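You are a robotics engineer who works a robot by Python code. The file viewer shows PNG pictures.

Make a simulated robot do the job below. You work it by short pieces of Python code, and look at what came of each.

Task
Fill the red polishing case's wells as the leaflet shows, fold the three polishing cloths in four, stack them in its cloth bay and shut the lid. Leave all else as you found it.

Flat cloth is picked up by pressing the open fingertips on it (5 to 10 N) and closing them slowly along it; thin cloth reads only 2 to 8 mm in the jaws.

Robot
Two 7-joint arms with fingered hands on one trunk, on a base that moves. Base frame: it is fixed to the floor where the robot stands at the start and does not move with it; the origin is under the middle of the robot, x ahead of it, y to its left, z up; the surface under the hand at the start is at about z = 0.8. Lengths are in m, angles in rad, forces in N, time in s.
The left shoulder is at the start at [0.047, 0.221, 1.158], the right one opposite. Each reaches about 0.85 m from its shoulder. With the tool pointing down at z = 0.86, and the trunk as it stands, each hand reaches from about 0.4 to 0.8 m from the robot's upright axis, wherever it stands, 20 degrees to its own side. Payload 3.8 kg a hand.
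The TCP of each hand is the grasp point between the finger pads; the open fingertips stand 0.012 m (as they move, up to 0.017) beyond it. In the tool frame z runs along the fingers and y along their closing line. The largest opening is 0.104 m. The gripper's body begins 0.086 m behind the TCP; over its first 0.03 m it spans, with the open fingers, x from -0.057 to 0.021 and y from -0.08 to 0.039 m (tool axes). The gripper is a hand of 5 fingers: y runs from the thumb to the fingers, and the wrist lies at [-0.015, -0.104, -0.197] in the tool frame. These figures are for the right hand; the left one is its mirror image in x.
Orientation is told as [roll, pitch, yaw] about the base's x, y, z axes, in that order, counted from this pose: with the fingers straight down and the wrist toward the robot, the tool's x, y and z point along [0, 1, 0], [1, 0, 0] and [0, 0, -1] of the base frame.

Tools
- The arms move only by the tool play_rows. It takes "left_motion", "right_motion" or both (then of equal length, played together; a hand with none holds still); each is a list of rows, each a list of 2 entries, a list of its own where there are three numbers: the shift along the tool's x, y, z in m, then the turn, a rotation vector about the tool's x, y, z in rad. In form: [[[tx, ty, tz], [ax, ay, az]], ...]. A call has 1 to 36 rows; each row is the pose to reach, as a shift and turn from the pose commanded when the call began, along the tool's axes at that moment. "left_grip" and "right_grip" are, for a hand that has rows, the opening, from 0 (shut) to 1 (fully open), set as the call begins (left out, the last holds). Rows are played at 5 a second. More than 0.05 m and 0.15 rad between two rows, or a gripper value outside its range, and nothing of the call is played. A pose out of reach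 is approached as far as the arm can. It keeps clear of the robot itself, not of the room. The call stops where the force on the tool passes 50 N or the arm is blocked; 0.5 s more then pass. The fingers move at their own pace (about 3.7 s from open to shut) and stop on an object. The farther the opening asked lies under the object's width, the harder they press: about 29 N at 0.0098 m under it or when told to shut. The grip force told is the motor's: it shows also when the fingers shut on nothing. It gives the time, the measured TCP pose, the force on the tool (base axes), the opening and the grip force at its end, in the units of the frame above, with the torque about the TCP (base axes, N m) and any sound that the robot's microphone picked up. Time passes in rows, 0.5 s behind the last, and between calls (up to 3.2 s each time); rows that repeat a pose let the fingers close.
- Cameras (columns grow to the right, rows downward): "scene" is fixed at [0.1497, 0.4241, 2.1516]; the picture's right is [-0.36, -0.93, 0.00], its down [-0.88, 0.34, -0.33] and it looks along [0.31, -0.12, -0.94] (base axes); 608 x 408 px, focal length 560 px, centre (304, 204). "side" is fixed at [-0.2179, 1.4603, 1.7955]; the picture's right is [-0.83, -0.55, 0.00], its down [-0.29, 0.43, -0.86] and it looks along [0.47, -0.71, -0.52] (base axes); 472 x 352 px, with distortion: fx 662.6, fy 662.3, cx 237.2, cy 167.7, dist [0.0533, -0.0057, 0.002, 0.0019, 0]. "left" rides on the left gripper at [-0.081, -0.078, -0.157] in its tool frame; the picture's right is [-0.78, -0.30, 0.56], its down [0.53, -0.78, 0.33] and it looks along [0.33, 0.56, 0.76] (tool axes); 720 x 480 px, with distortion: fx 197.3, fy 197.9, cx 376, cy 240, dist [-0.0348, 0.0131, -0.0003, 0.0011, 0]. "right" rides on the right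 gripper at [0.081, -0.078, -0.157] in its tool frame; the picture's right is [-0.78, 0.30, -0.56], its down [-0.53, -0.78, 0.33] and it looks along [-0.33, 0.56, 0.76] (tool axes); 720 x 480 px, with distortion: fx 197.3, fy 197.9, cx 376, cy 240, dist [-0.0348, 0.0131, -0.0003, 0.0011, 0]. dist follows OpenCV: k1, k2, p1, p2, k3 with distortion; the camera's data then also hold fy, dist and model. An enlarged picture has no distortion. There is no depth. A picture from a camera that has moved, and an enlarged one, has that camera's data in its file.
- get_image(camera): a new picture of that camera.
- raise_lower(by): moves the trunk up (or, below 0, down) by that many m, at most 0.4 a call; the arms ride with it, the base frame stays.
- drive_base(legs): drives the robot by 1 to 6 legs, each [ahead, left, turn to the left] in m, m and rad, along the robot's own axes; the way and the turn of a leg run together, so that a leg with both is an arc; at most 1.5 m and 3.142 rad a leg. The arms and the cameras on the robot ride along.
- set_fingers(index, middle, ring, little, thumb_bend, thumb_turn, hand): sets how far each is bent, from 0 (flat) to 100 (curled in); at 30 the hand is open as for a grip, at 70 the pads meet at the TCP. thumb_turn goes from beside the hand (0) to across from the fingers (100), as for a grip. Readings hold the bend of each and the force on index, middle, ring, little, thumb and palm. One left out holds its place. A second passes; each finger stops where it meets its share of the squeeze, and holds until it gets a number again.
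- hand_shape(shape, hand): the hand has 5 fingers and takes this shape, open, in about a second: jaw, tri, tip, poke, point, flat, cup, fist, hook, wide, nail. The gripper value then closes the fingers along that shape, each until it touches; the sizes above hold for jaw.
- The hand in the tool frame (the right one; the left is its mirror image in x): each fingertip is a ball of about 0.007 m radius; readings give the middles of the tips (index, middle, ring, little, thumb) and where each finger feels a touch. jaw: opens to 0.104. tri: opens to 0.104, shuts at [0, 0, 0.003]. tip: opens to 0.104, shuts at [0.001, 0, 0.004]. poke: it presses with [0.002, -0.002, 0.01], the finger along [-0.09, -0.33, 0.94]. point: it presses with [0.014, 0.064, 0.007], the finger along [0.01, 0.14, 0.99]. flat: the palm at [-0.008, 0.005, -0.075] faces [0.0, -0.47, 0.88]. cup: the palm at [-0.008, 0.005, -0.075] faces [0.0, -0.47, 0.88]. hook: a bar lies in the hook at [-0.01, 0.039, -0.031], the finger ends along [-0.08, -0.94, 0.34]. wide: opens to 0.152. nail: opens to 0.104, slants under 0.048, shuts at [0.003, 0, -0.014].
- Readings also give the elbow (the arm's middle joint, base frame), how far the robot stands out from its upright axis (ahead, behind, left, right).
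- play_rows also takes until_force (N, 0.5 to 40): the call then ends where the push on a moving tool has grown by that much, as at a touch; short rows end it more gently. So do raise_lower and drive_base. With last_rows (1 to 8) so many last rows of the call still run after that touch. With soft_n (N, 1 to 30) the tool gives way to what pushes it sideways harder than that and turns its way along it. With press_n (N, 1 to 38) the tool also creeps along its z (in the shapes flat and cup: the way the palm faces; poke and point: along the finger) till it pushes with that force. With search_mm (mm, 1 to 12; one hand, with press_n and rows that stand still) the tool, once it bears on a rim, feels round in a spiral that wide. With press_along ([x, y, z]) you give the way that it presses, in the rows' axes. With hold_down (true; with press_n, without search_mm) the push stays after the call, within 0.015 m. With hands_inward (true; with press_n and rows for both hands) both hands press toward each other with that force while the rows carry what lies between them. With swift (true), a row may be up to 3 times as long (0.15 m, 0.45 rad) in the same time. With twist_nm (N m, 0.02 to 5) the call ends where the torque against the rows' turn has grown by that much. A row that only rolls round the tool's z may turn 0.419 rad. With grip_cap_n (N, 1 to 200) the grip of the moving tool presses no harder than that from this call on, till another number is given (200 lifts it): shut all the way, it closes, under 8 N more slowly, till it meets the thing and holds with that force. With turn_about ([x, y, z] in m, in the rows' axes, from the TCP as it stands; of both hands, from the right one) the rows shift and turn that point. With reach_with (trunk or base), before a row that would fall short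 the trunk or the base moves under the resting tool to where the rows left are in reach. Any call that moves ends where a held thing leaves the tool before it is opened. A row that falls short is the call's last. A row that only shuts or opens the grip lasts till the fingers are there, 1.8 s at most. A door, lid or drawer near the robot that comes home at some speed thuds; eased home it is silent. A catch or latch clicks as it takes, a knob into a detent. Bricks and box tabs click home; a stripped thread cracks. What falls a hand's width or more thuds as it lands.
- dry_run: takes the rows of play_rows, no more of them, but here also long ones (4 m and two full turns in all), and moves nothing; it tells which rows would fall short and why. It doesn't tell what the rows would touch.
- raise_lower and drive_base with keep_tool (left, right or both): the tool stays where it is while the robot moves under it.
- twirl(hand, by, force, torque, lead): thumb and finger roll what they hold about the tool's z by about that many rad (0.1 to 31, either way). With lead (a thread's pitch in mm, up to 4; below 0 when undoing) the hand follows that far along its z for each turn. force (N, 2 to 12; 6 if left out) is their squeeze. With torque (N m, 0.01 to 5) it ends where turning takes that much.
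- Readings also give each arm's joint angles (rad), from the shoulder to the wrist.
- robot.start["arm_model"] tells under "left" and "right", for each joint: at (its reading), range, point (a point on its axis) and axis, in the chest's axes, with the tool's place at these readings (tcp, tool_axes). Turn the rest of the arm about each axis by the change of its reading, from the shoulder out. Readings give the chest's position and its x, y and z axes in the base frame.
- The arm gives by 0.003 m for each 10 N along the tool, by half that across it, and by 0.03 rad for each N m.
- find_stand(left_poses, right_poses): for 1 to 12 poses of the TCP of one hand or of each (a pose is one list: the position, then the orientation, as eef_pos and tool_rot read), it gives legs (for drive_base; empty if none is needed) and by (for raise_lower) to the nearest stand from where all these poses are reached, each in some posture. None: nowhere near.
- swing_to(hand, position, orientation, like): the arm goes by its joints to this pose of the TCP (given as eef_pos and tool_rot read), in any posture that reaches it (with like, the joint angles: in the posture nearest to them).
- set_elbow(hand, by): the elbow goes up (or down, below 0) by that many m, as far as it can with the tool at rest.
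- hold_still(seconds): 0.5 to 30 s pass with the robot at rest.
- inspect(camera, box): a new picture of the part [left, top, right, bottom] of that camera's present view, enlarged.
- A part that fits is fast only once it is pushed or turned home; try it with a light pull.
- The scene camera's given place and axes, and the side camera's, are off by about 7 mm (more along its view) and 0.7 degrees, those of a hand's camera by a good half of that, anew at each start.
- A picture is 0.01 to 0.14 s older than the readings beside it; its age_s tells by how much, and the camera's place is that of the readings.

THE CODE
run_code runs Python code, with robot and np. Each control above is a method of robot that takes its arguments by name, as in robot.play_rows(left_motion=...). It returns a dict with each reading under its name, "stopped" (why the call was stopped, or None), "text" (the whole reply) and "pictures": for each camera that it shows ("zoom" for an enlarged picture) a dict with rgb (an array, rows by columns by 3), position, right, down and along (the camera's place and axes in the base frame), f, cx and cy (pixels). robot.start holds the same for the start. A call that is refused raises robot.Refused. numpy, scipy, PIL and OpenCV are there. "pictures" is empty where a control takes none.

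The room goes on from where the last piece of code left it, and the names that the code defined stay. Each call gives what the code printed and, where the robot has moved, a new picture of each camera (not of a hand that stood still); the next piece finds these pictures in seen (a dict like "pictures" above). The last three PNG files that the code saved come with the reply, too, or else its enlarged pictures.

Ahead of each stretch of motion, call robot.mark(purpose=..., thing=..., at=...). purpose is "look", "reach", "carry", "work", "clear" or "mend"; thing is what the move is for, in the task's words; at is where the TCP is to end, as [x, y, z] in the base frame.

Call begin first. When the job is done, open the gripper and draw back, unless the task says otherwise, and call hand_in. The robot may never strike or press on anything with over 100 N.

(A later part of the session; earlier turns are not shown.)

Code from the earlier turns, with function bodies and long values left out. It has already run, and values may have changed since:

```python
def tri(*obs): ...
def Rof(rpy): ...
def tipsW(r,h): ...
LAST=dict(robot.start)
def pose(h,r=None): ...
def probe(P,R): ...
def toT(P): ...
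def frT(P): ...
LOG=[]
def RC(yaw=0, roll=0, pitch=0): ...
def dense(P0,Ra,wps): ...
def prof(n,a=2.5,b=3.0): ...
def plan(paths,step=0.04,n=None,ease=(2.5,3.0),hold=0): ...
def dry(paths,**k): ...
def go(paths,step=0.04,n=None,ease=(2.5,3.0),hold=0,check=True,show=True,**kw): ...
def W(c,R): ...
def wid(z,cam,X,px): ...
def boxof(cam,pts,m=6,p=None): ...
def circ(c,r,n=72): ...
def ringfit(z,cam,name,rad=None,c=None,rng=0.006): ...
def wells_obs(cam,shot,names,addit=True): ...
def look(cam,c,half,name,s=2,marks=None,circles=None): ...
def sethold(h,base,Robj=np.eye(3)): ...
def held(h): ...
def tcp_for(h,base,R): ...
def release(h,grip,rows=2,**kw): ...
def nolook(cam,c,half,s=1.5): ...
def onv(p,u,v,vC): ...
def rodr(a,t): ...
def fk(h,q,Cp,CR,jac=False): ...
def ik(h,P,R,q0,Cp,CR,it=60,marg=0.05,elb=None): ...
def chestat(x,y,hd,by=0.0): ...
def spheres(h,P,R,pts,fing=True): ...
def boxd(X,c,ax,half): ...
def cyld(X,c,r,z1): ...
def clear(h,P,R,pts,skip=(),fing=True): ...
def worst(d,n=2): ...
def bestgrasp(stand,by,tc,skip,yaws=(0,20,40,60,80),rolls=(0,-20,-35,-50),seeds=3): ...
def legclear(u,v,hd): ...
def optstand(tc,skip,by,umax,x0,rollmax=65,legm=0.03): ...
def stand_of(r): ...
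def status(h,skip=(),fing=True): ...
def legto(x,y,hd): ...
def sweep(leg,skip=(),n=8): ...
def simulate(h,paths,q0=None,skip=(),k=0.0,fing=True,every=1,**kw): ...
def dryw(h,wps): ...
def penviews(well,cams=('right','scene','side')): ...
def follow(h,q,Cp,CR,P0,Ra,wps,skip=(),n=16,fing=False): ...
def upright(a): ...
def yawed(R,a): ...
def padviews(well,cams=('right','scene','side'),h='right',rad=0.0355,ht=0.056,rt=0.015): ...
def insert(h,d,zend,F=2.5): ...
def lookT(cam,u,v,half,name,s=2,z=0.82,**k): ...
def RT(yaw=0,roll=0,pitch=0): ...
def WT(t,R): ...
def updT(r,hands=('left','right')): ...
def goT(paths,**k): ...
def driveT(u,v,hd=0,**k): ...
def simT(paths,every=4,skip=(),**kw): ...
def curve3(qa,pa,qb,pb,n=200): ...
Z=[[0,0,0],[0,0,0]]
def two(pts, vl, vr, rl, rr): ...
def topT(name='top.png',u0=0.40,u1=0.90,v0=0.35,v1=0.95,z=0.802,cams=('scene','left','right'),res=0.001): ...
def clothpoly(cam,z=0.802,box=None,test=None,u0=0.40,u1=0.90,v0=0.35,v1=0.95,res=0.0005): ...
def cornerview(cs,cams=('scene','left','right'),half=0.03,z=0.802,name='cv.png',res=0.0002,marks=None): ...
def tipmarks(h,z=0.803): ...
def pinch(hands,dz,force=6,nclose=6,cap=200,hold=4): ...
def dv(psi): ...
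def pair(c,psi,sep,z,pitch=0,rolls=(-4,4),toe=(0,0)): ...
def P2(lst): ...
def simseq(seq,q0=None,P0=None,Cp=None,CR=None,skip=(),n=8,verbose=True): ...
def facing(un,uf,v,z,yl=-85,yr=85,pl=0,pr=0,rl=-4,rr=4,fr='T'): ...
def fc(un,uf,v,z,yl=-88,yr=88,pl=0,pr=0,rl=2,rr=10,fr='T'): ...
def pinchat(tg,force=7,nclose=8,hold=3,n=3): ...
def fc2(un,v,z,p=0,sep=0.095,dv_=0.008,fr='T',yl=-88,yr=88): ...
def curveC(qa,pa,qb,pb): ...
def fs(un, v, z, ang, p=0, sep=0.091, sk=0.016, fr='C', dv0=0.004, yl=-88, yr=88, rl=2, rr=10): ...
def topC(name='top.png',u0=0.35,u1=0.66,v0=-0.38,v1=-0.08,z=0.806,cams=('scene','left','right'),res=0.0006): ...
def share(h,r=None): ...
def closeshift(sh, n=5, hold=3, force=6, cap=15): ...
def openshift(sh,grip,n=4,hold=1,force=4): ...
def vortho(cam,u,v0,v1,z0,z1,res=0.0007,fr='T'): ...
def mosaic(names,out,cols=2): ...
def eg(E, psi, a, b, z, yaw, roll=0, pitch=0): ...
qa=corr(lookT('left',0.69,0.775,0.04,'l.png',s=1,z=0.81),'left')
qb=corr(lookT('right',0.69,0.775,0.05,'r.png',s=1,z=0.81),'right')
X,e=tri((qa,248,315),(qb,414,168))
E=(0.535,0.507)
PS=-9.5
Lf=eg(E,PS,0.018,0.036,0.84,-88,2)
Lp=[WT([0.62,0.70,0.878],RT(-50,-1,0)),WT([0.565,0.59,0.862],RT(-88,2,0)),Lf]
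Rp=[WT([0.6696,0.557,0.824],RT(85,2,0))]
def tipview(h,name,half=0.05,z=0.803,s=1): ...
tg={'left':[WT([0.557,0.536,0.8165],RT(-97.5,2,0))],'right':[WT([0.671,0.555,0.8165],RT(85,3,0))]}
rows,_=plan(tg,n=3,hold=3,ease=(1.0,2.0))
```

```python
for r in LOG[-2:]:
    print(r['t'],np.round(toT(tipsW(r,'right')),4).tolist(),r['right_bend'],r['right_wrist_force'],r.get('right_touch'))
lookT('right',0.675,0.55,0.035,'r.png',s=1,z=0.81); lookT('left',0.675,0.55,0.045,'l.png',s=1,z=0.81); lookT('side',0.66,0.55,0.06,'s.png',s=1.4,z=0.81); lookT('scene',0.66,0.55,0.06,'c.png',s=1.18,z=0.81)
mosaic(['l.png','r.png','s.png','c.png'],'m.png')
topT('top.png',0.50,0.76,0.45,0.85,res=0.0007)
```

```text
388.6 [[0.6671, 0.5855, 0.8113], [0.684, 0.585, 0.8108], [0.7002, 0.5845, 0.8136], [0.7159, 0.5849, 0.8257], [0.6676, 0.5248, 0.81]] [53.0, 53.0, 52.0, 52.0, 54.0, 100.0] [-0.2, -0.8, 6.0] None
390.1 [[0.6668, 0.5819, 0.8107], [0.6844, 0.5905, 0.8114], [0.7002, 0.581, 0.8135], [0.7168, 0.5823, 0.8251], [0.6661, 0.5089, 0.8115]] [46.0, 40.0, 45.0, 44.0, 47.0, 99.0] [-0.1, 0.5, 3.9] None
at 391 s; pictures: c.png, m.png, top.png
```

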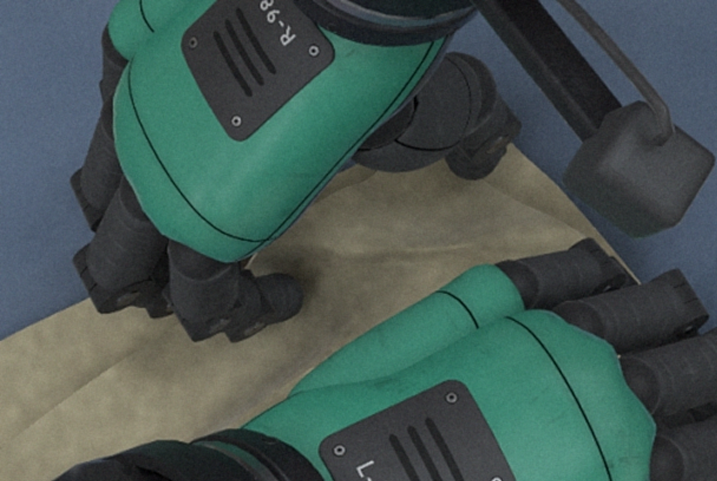

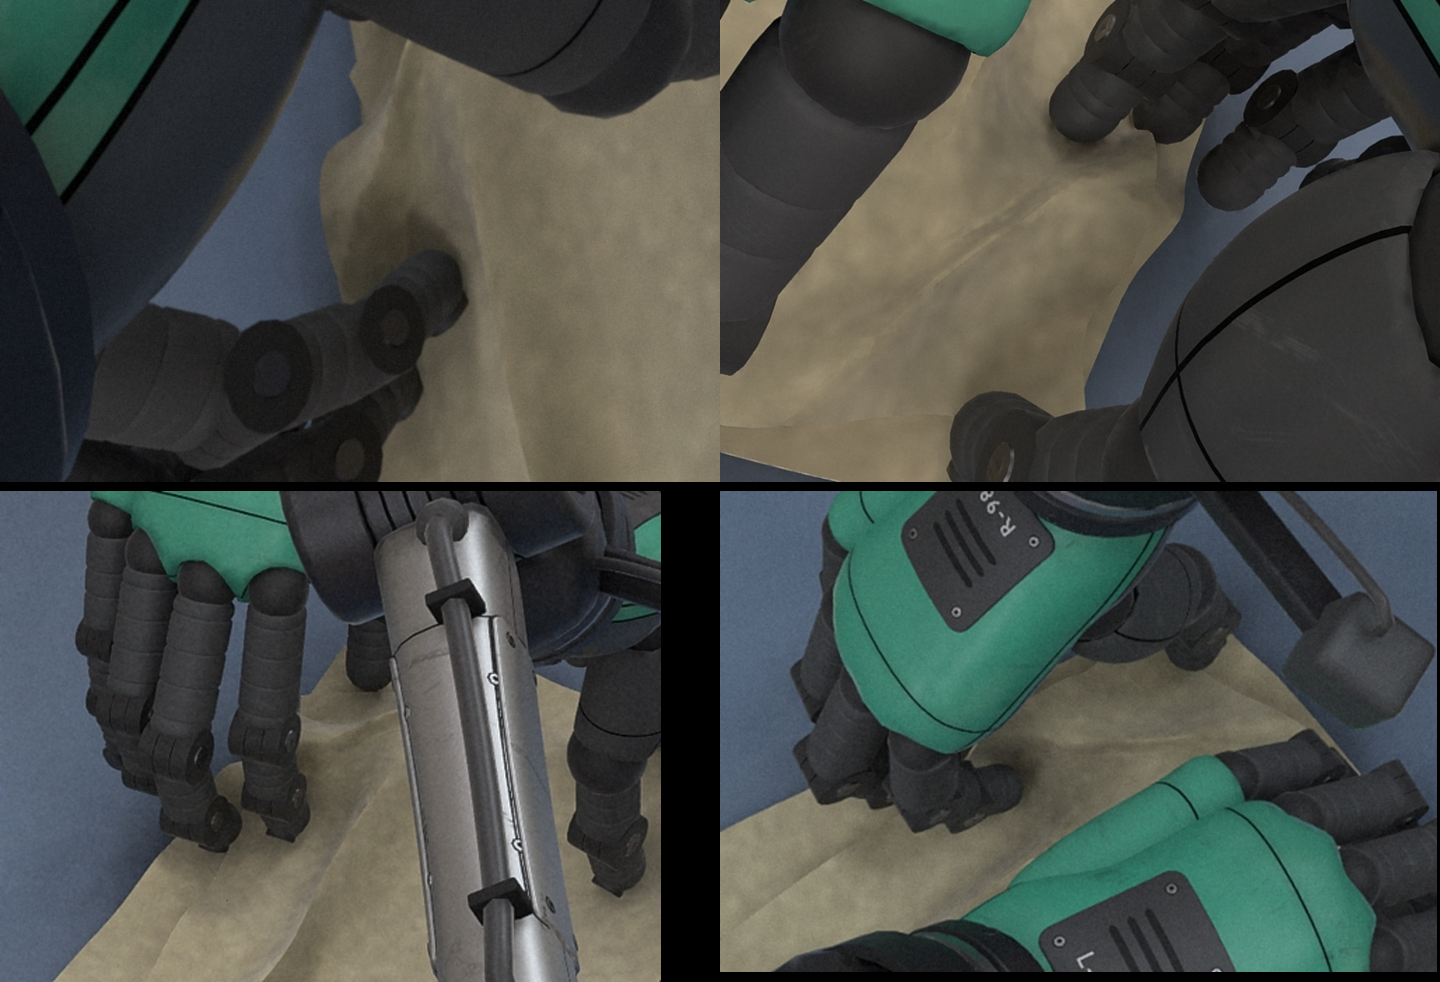

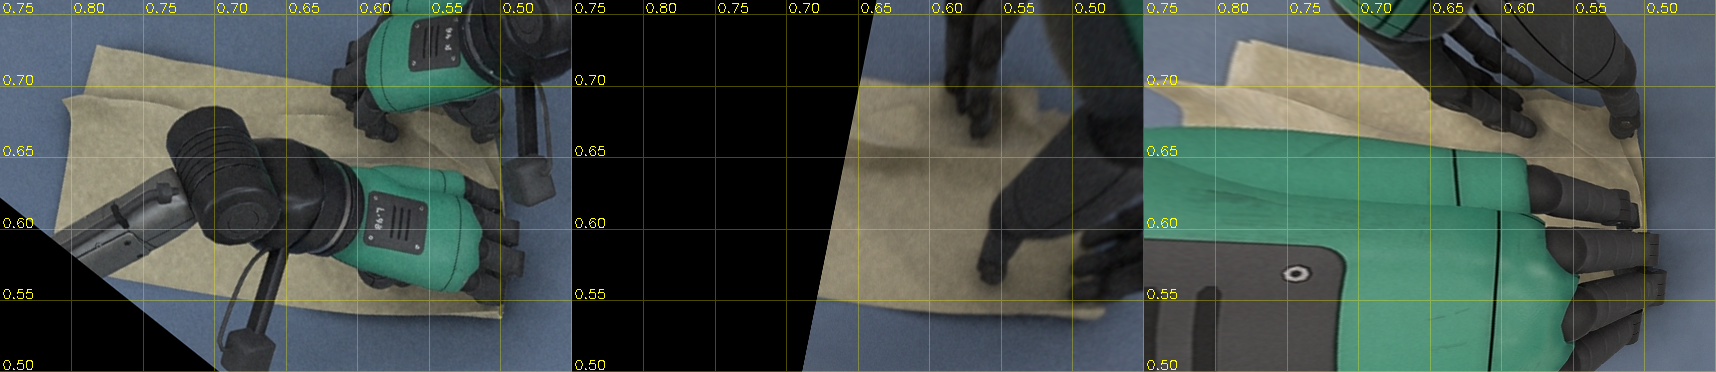

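```python
def tippose(h,k,t,R,tips=None):
    # pose that puts fingertip k (0 index,1 middle,2 ring,4 thumb) at T-frame point t
    tp=np.array(tips if tips is not None else LAST[h+'_fingertips'][k]); return (frT(t)-R@tp,R)
robot.mark(purpose='mend',thing='beige polishing cloth, lower corner',at=frT([0.665,0.52,0.817]).tolist())
R_=RT(83,4,-6)
p1=tippose('right',4,[0.666,0.5115,0.8135],R_); p2=tippose('right',4,[0.666,0.5115,0.8092],R_); p3=tippose('right',4,[0.6625,0.4855,0.8092],R_)
simT({'right':[p1,p2,p3]})
rows,_=plan({'right':[p1,p2]},n=4,hold=2,ease=(1.0,2.0)); updT(robot.play_rows(**rows,press_n=3.5),('right',)); share('right')
lookT('right',0.66,0.52,0.05,'r.png',s=1,z=0.81,marks=tipmarks('right'))
```

```text
sim rows 2 err 0.000 room (0.064, 'right', 1, 'table', 'hand') hands (0.027, 0, 'hand', 'cam') {'right': array([ 1.05,  0.66, -0.98,  1.24,  1.75, -1.22, -1.11])}
t=392.0 stopped=None
 right T[0.6707 0.545  0.8173] rot[ 4.4 -5.3 82.4] F[-0.3 -0.9  4.2] w=0.0521 ff=0.5 [0.0, 0.0, 0.1, 0.0, 0.0, 0.0] elb[0.38 0.29 1.02] q[ 1.08  0.6  -1.    1.23  1.71 -1.21 -1.05]
  * left_mean force: [0.13, 0.35, 5.22]
  * right_mean force: [0.16, -1.09, 7.24]
right F tool [ 0.57 -0.42 -7.29] T tool [0.134 0.04  0.024] T base [-0.14  0.02 -0.01] tips [0.8165 0.8166 0.8178 0.8107]
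at 392 s; pictures: scene, right, side, r.png
```

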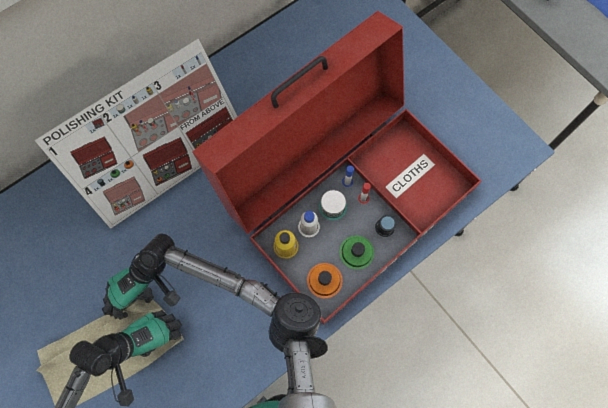

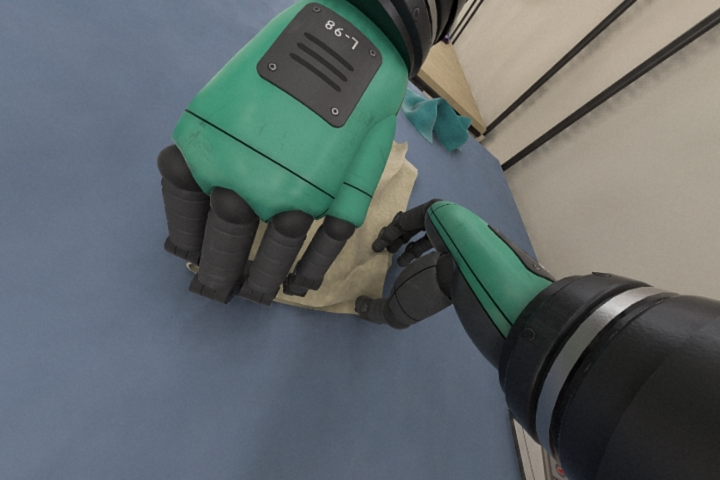

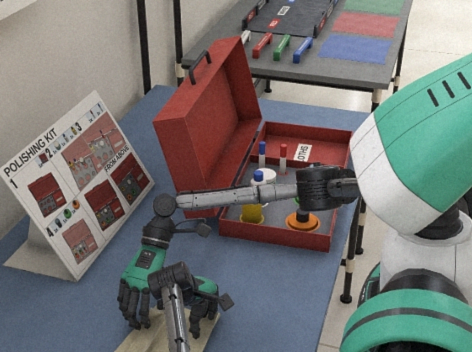

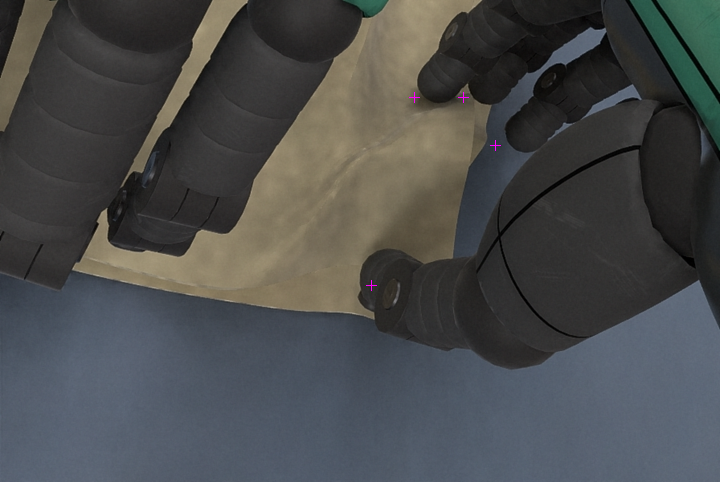

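```python
print(np.round(toT(tipsW(LAST,'right')),4).tolist(),LAST['right_bend'],LAST['right_gripper_width'])
cornerview([(0.65,0.52)],half=0.05,res=0.00025,z=0.803)
print(LAST['text'])
```

```text
[[0.6684, 0.5757, 0.8165], [0.6861, 0.584, 0.8166], [0.7008, 0.5713, 0.8178], [0.7181, 0.5696, 0.8292], [0.666, 0.5146, 0.8107]] [52.0, 44.0, 53.0, 52.0, 51.0, 100.0] 0.0521
t: 392.0
left_eef_pos: [0.3832, 0.6718, 0.8174]
left_tool_rot: [0.037, -0.007, -1.416]
left_wrist_force: [-0.3, 0.4, 5.4]
left_mean force: [0.13, 0.35, 5.22]
left_wrist_torque: [-0.12, -0.04, 0.03]
left_gripper_width: 0.0405
left_finger_force: 0.0
left_shape: jaw
left_bend: [54.0, 54.0, 54.0, 54.0, 55.0, 100.0]
left_finger forces: [0.0, 0.0, 0.0, 0.0, 0.0, 0.0]
left_fingertips: [[-0.0053, 0.028, 0.005], [0.0118, 0.0276, 0.0042], [0.0285, 0.0279, 0.0002], [0.0424, 0.0302, -0.0128], [-0.0004, -0.0291, 0.0029]]
left_joint angles: [1.115, 0.25, -1.251, 1.473, 1.363, -1.103, -0.695]
left_elbow: [0.1302, 0.9971, 1.0051]
right_eef_pos: [0.4889, 0.7126, 0.8173]
right_tool_rot: [0.077, -0.093, 1.726]
right_wrist_force: [0.0, -0.9, 4.2]
right_mean force: [0.16, -1.09, 7.24]
right_wrist_torque: [-0.14, 0.02, -0.01]
right_gripper_width: 0.0521
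right_finger_force: 0.5
right_shape: jaw
right_bend: [52.0, 44.0, 53.0, 52.0, 51.0, 100.0]
right_finger forces: [0.0, 0.0, 0.1, 0.0, 0.0, 0.0]
right_fingertips: [[0.006, 0.0299, 0.0041], [-0.0105, 0.0405, 0.0037], [-0.0265, 0.03, 0.0003], [-0.043, 0.0316, -0.0123], [0.0004, -0.0312, 0.0038]]
right_joint angles: [1.075, 0.604, -1.0, 1.232, 1.71, -1.208, -1.052]
right_elbow: [0.2871, 0.3839, 1.021]
right joints allow a turn about the tool's z of: [1.745, -0.873]
trunk travel left (down, up): [-0.235, 0.222]
robot x, y, heading: [-0.0738, 0.6562, 0.297]
stands out: [0.62, 0.38, 0.34, 0.45]
chest position: [-0.0658, 0.6582, 1.1619]
chest axes: [[0.9472, 0.2933, -0.1295], [-0.2958, 0.9553, -0.0001], [0.1237, 0.0384, 0.9916]]
at 392 s; pictures: cv.png
```

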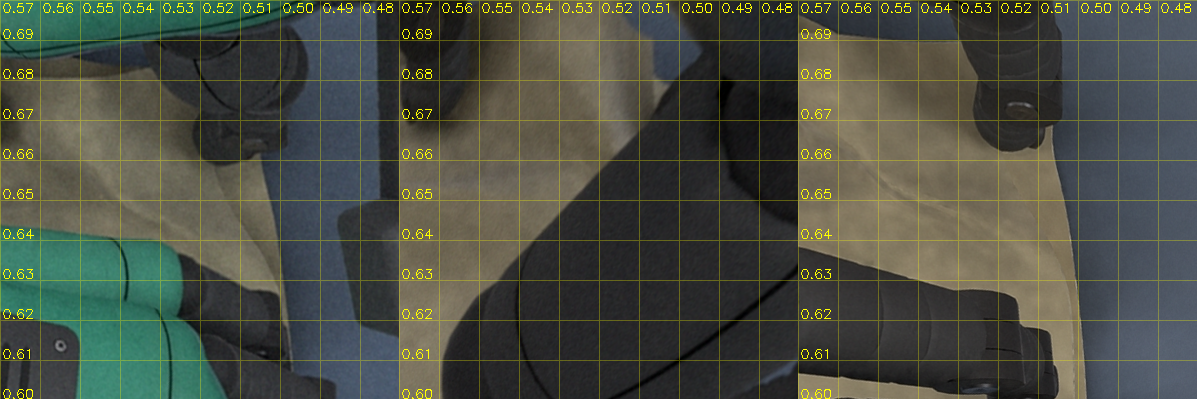

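```python
def slide(mv,n=5,force=3.5,hold=0,**kw):
    # mv: {hand:(du,dv)} level shift in the T frame, pressing
    tg={h:[(pose(h)[0]+frT([d[0],d[1],0]),pose(h)[1])] for h,d in mv.items()}
    rows,_=plan(tg,n=n,hold=hold,ease=(1.5,1.5)); return updT(robot.play_rows(**rows,press_n=force,**kw),tuple(mv))
slide({'right':(-0.0035,-0.026)})
print(np.round(toT(tipsW(LAST,'right')),4).tolist(),LAST['right_bend'])
lookT('right',0.655,0.51,0.05,'r.png',s=1,z=0.81,marks=tipmarks('right'))
cornerview([(0.65,0.52)],half=0.05,res=0.00025,z=0.803)
```

```text
t=393.7 stopped=stopped in row 5 (right hand): the held thing left the tool; the commanded pose is now the measured one
 right T[0.6685 0.5213 0.8173] rot[ 4.4 -5.5 82.4] F[-0.3  0.8  2.6] w=0.0743 ff=0.1 [0.0, 0.0, 0.0, 0.0, 0.0, 0.1] elb[0.38 0.27 1.02] q[ 1.06  0.65 -0.97  1.24  1.73 -1.23 -1.09]
[[0.6681, 0.5639, 0.8177], [0.6855, 0.5624, 0.8158], [0.7006, 0.5601, 0.8196], [0.7159, 0.5549, 0.8297], [0.6623, 0.4719, 0.8108]] [43.0, 44.0, 43.0, 45.0, 39.0, 99.0]
at 394 s; pictures: scene, right, side, r.png, cv.png
```

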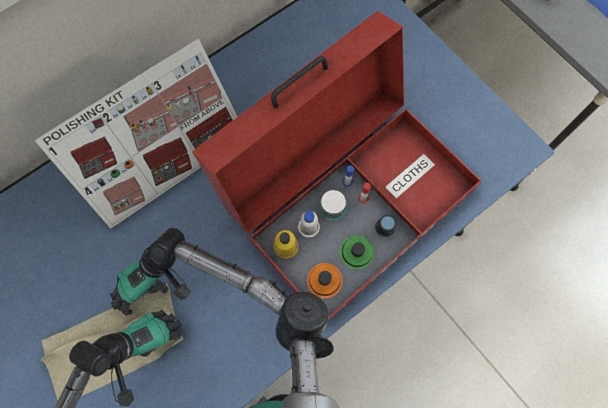

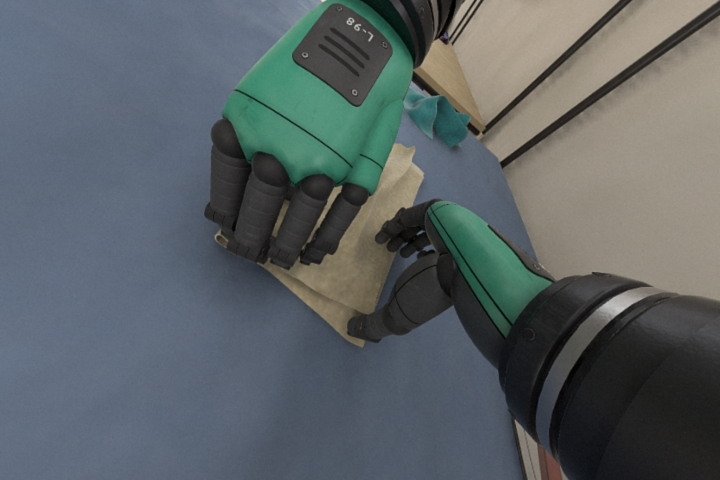

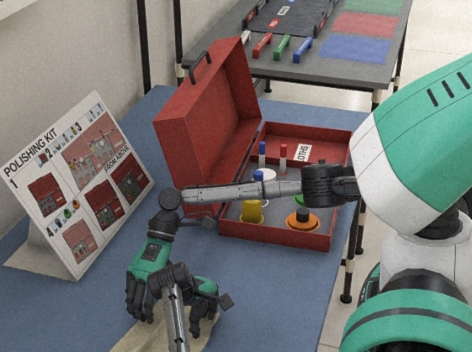

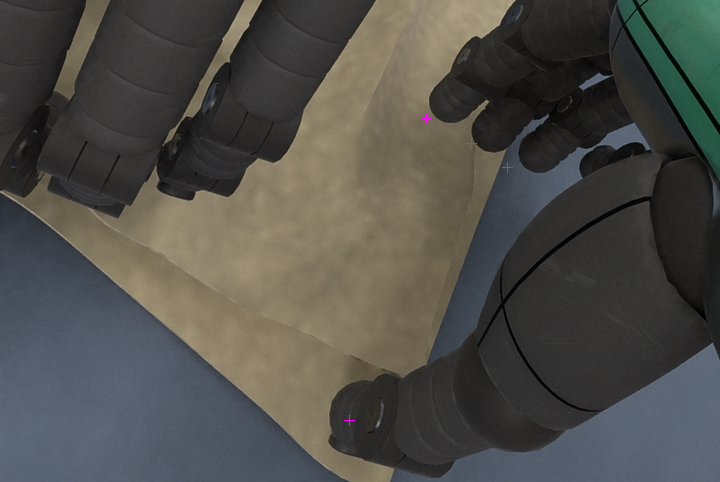

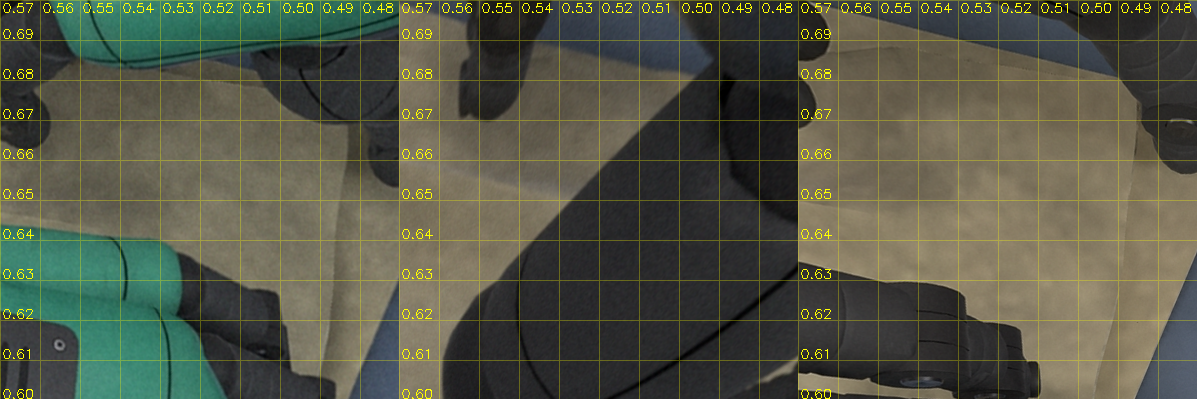

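```python
topT('top.png',0.50,0.76,0.42,0.85,res=0.0007)
cornerview([(0.635,0.49)],half=0.06,res=0.00025,z=0.803,cams=('scene','right'))
print(LAST['text'])
```

```text
t: 393.7
left_eef_pos: [0.3835, 0.6719, 0.8175]
left_tool_rot: [0.037, -0.011, -1.414]
left_wrist_force: [-0.6, -0.2, 2.0]
left_wrist_torque: [-0.03, -0.05, 0.01]
left_gripper_width: 0.0405
left_finger_force: 0.0
left_shape: jaw
left_bend: [54.0, 54.0, 54.0, 54.0, 55.0, 100.0]
left_finger forces: [0.0, 0.0, 0.0, 0.0, 0.0, 0.0]
left_fingertips: [[-0.0053, 0.028, 0.005], [0.0118, 0.0276, 0.0042], [0.0285, 0.0279, 0.0002], [0.0424, 0.0302, -0.0128], [-0.0004, -0.0291, 0.0029]]
left_joint angles: [1.115, 0.251, -1.25, 1.477, 1.361, -1.101, -0.695]
left_elbow: [0.129, 0.9981, 1.0041]
right_eef_pos: [0.4935, 0.6893, 0.8173]
right_tool_rot: [0.077, -0.096, 1.726]
right_wrist_force: [-0.5, 0.7, 2.6]
right_wrist_torque: [-0.14, -0.03, -0.05]
right_gripper_width: 0.0743
right_finger_force: 0.1
right_shape: jaw
right_bend: [43.0, 44.0, 43.0, 45.0, 39.0, 99.0]
right_finger forces: [0.0, 0.0, 0.0, 0.0, 0.0, 0.1]
right_fingertips: [[0.0057, 0.042, 0.0041], [-0.0119, 0.0426, 0.0047], [-0.0268, 0.0427, -0.0003], [-0.0418, 0.0405, -0.0118], [-0.0005, -0.0502, 0.0017]]
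right_joint angles: [1.056, 0.651, -0.974, 1.241, 1.731, -1.232, -1.087]
right_elbow: [0.283, 0.3699, 1.0219]
right joints allow a turn about the tool's z of: [2.094, -0.873]
trunk travel left (down, up): [-0.234, 0.222]
robot x, y, heading: [-0.0739, 0.6562, 0.297]
stands out: [0.62, 0.38, 0.34, 0.46]
chest position: [-0.0648, 0.6587, 1.1619]
chest axes: [[0.9471, 0.2932, -0.1302], [-0.2957, 0.9553, -0.0002], [0.1243, 0.0387, 0.9915]]
stopped in row 5 (right hand): the held thing left the tool; the commanded pose is now the measured one
at 394 s; pictures: top.png, cv.png
```

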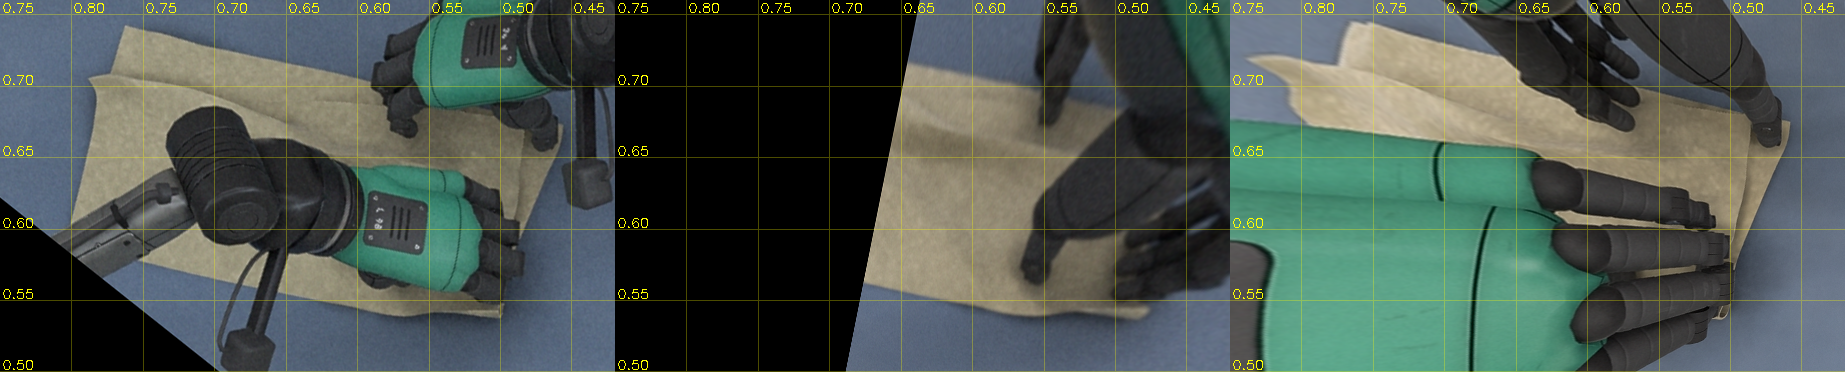

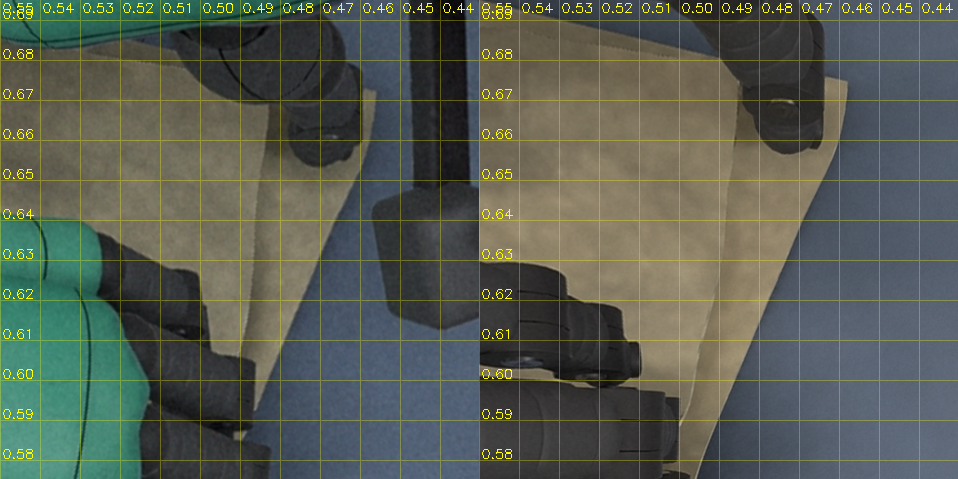

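```python
robot.mark(purpose='reach',thing='beige polishing cloth, right end',at=frT([0.655,0.509,0.816]).tolist())
Rp=[WT([0.667,0.520,0.827],RT(82,4,-4)),WT([0.657,0.510,0.828],RT(78,3,-1.5)),WT([0.655,0.509,0.822],RT(78,3,-1.5))]
simT({'right':Rp})
goT({'right':Rp},n=5,hold=1,right_grip=0.47)
print(np.round(toT(tipsW(LAST,'right')),4).tolist(),LAST['right_bend'])
tipview('right','r.png')
```

```text
sim rows 2 err 0.000 room (0.069, 'left', 0, 'table', 'hand') hands (0.028, 1, 'hand', 'hand') {'right': array([ 1.04,  0.75, -1.  ,  1.41,  1.65, -1.17, -0.92])}
t=395.4 stopped=None
 right T[0.6548 0.508  0.8209] rot[ 3.2 -1.6 77.9] F[0.2 0.2 0.2] w=0.0485 ff=0.1 [0.1, 0.0, 0.0, 0.1, 0.0, 0.1] elb[0.36 0.25 1.03] q[ 1.03  0.74 -0.99  1.41  1.65 -1.18 -0.92]
[[0.6549, 0.5411, 0.8182], [0.6719, 0.5359, 0.817], [0.6887, 0.5337, 0.82], [0.7035, 0.5325, 0.8308], [0.6478, 0.4773, 0.8172]] [51.0, 51.0, 51.0, 51.0, 52.0, 100.0]
at 395 s; pictures: scene, right, side, r.png
```

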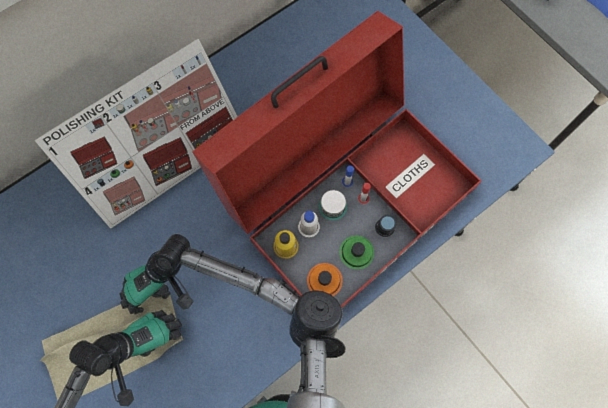

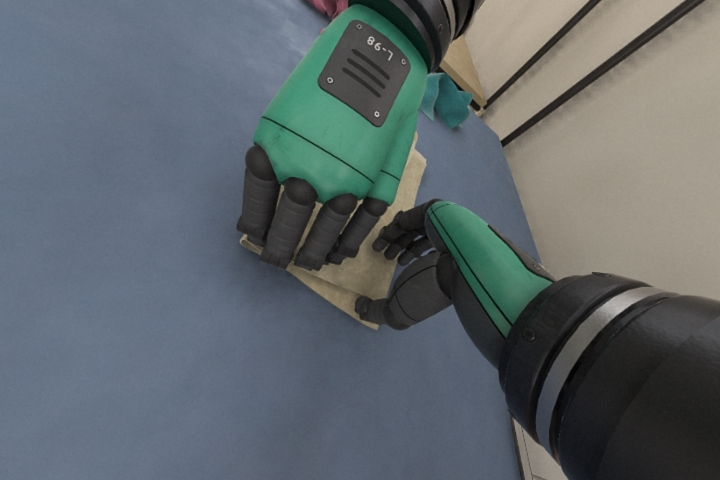

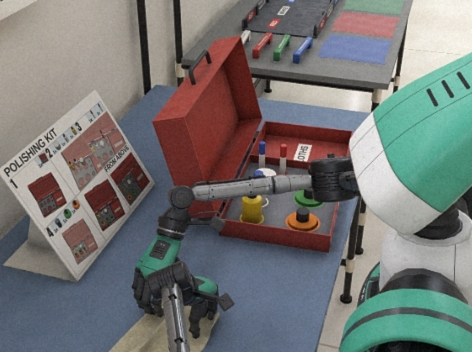

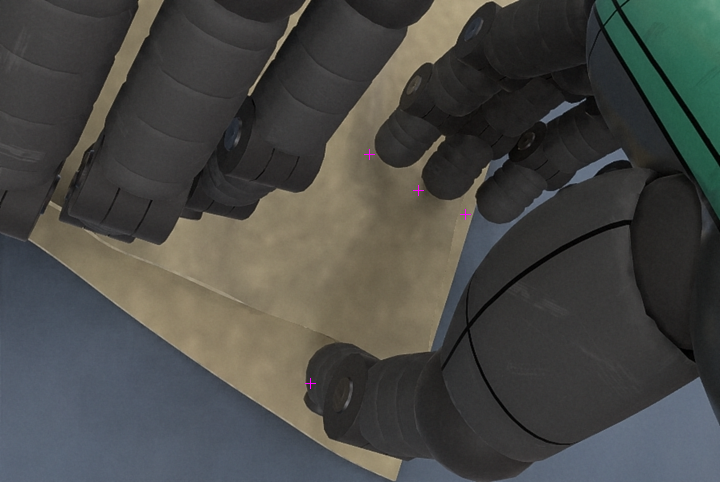

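```python
def loadpt(h,r=None):
    r=r or LAST; R=Rof(r[h+'_tool_rot']); F=R.T@np.array(r[h+'_wrist_force']); Tq=R.T@np.array(r[h+'_wrist_torque'])
    y=(Tq[0]+0.011*F[1])/F[2]; x=(0.011*F[0]-Tq[1])/F[2]; t=np.array(r[h+'_fingertips'])
    fs_=(y-t[4,1])/(t[0,1]-t[4,1]); print(h,'Fz %.1f  load at x %.4f y %.4f  finger share %.2f'%(-F[2],x,y,fs_)); return fs_
tg={'left':[WT([0.5577,0.5363,0.8165],RT(-97.5,2,-1.5))],'right':[WT([0.655,0.509,0.815],RT(78,3,-1.5))]}
rows,_=plan(tg,n=2,hold=4,ease=(1.0,2.0)); updT(robot.play_rows(**rows,press_n=8))
loadpt('left'); loadpt('right')
tipview('right','r.png'); tipview('left','l.png'); mosaic(['l.png','r.png'],'m.png')
```

```text
t=397.1 stopped=None
 left T[0.5574 0.5355 0.8163] rot[  1.9  -1.6 -97.4] F[ 0.1 -0.   6.9] w=0.0376 ff=2.9 [0.0, 0.1, 0.1, 0.0, 0.0, 0.0] elb[0.41 0.92 1.  ] q[ 1.1   0.26 -1.24  1.47  1.38 -1.09 -0.71]
 right T[0.6548 0.5103 0.8143] rot[ 2.5 -1.5 77.9] F[-1.4 -0.3  7.7] w=0.0488 ff=0.0 [0.0, 0.1, 0.0, 0.0, 0.0, 0.0] elb[0.36 0.25 1.02] q[ 1.02  0.74 -0.99  1.4   1.63 -1.16 -0.93]
  * left_mean force: [0.35, 0.34, 6.86]
  * right_mean force: [-0.59, -0.61, 9.03]
left Fz 6.9  load at x 0.0025 y 0.0088  finger share 0.66
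right Fz 7.6  load at x -0.0059 y -0.0061  finger share 0.40
at 397 s; pictures: scene, right, left, side, r.png, l.png, m.png
```

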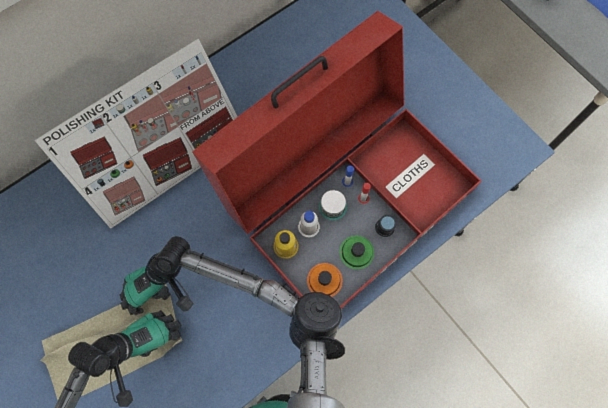

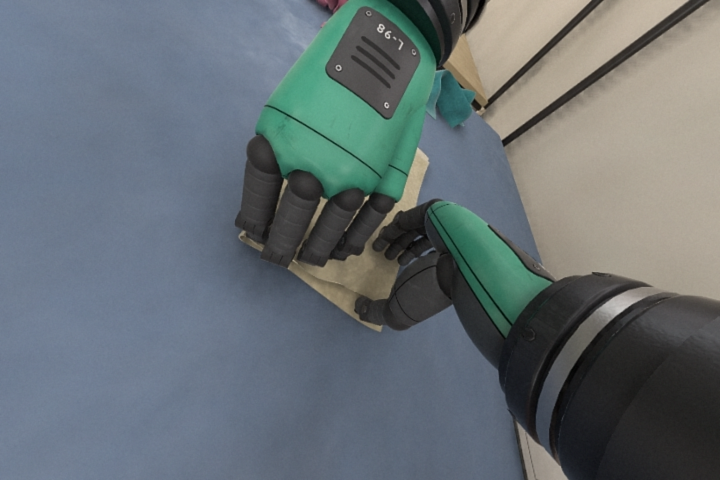

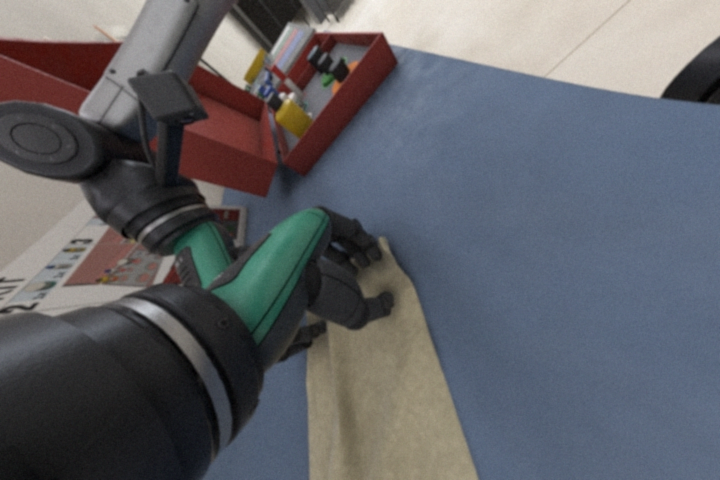

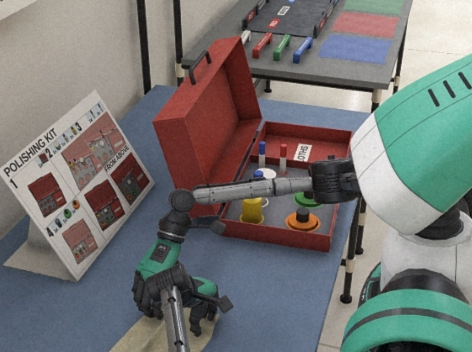

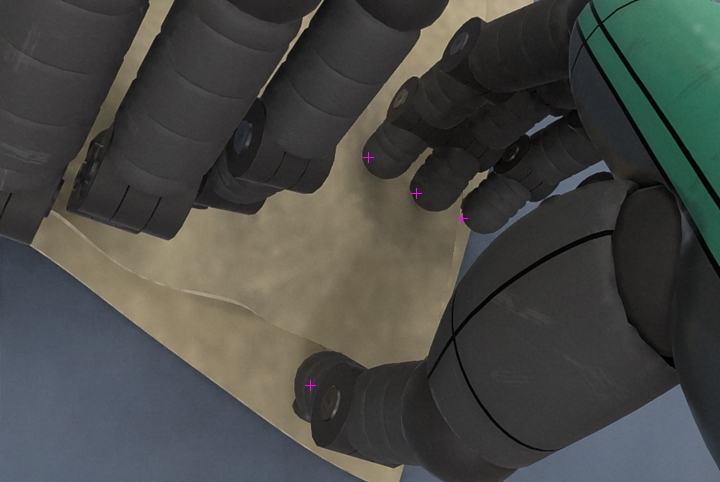

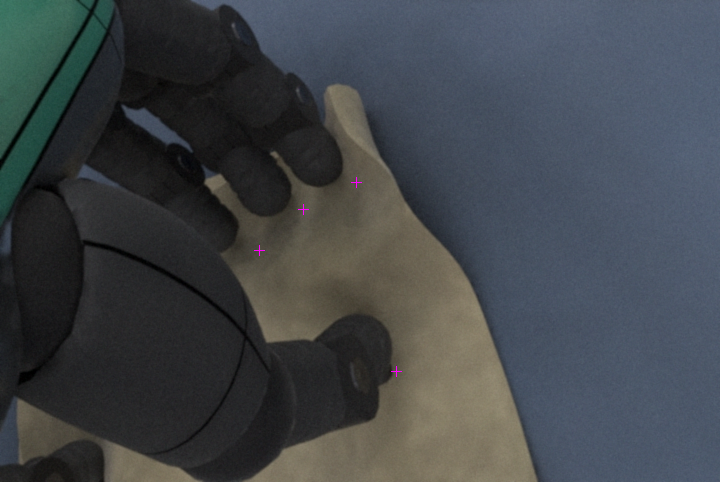

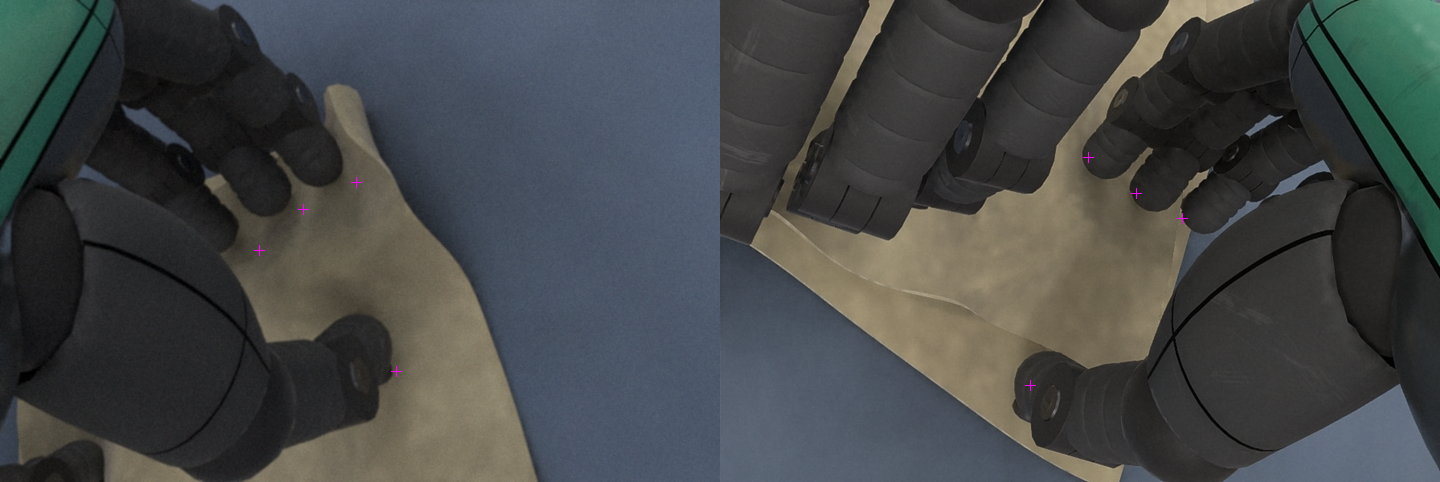

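```python
r=updT(robot.play_rows(left_motion=[Z]*8,right_motion=[Z]*8,left_grip=0.0,right_grip=0.0,press_n=8,grip_cap_n=200))
for h in ('left','right'): print(h,r[h+'_fingertips'])
lookT('right',0.65,0.51,0.045,'r.png',s=1,z=0.81); lookT('left',0.557,0.536,0.045,'l.png',s=1,z=0.81)
lookT('side',0.62,0.53,0.07,'s.png',s=1.36,z=0.81); lookT('scene',0.62,0.52,0.07,'c.png',s=1.18,z=0.81)
mosaic(['l.png','r.png','s.png','c.png'],'m.png')
```

```text
t=401.2 stopped=None
 left T[0.5592 0.5353 0.8174] rot[  2.   -1.8 -97.5] F[ 2.4 -0.5  8.7] w=0.0074 ff=29.6 [0.0, 0.1, 0.0, 0.1, 0.1, 0.0] elb[0.41 0.92 1.  ] q[ 1.1   0.26 -1.24  1.47  1.38 -1.09 -0.72]
 right T[0.6548 0.5112 0.8146] rot[ 2.5 -1.5 77.9] F[-0.6  0.1  7.8] w=0.0000 ff=29.3 [0.0, 0.0, 0.0, 0.1, 0.0, 0.0] elb[0.36 0.25 1.02] q[ 1.02  0.74 -0.99  1.4   1.63 -1.16 -0.93]
  * left_mean force: [3.3, -0.46, 8.18]
  * right_mean force: [-1.41, 0.56, 8.01]
left [[-0.0096, 0.0123, 0.004], [0.0111, 0.0091, 0.0029], [0.0282, 0.0086, 0.0003], [0.041, 0.0069, -0.0116], [-0.0047, -0.0009, -0.0008]]
right [[0.0071, 0.0024, 0.0036], [-0.0092, 0.0027, 0.0033], [-0.0263, -0.0002, -0.0004], [-0.042, 0.0004, -0.0115], [0.001, -0.0109, 0.0039]]
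at 401 s; pictures: scene, right, left, side, s.png, c.png, m.png
```

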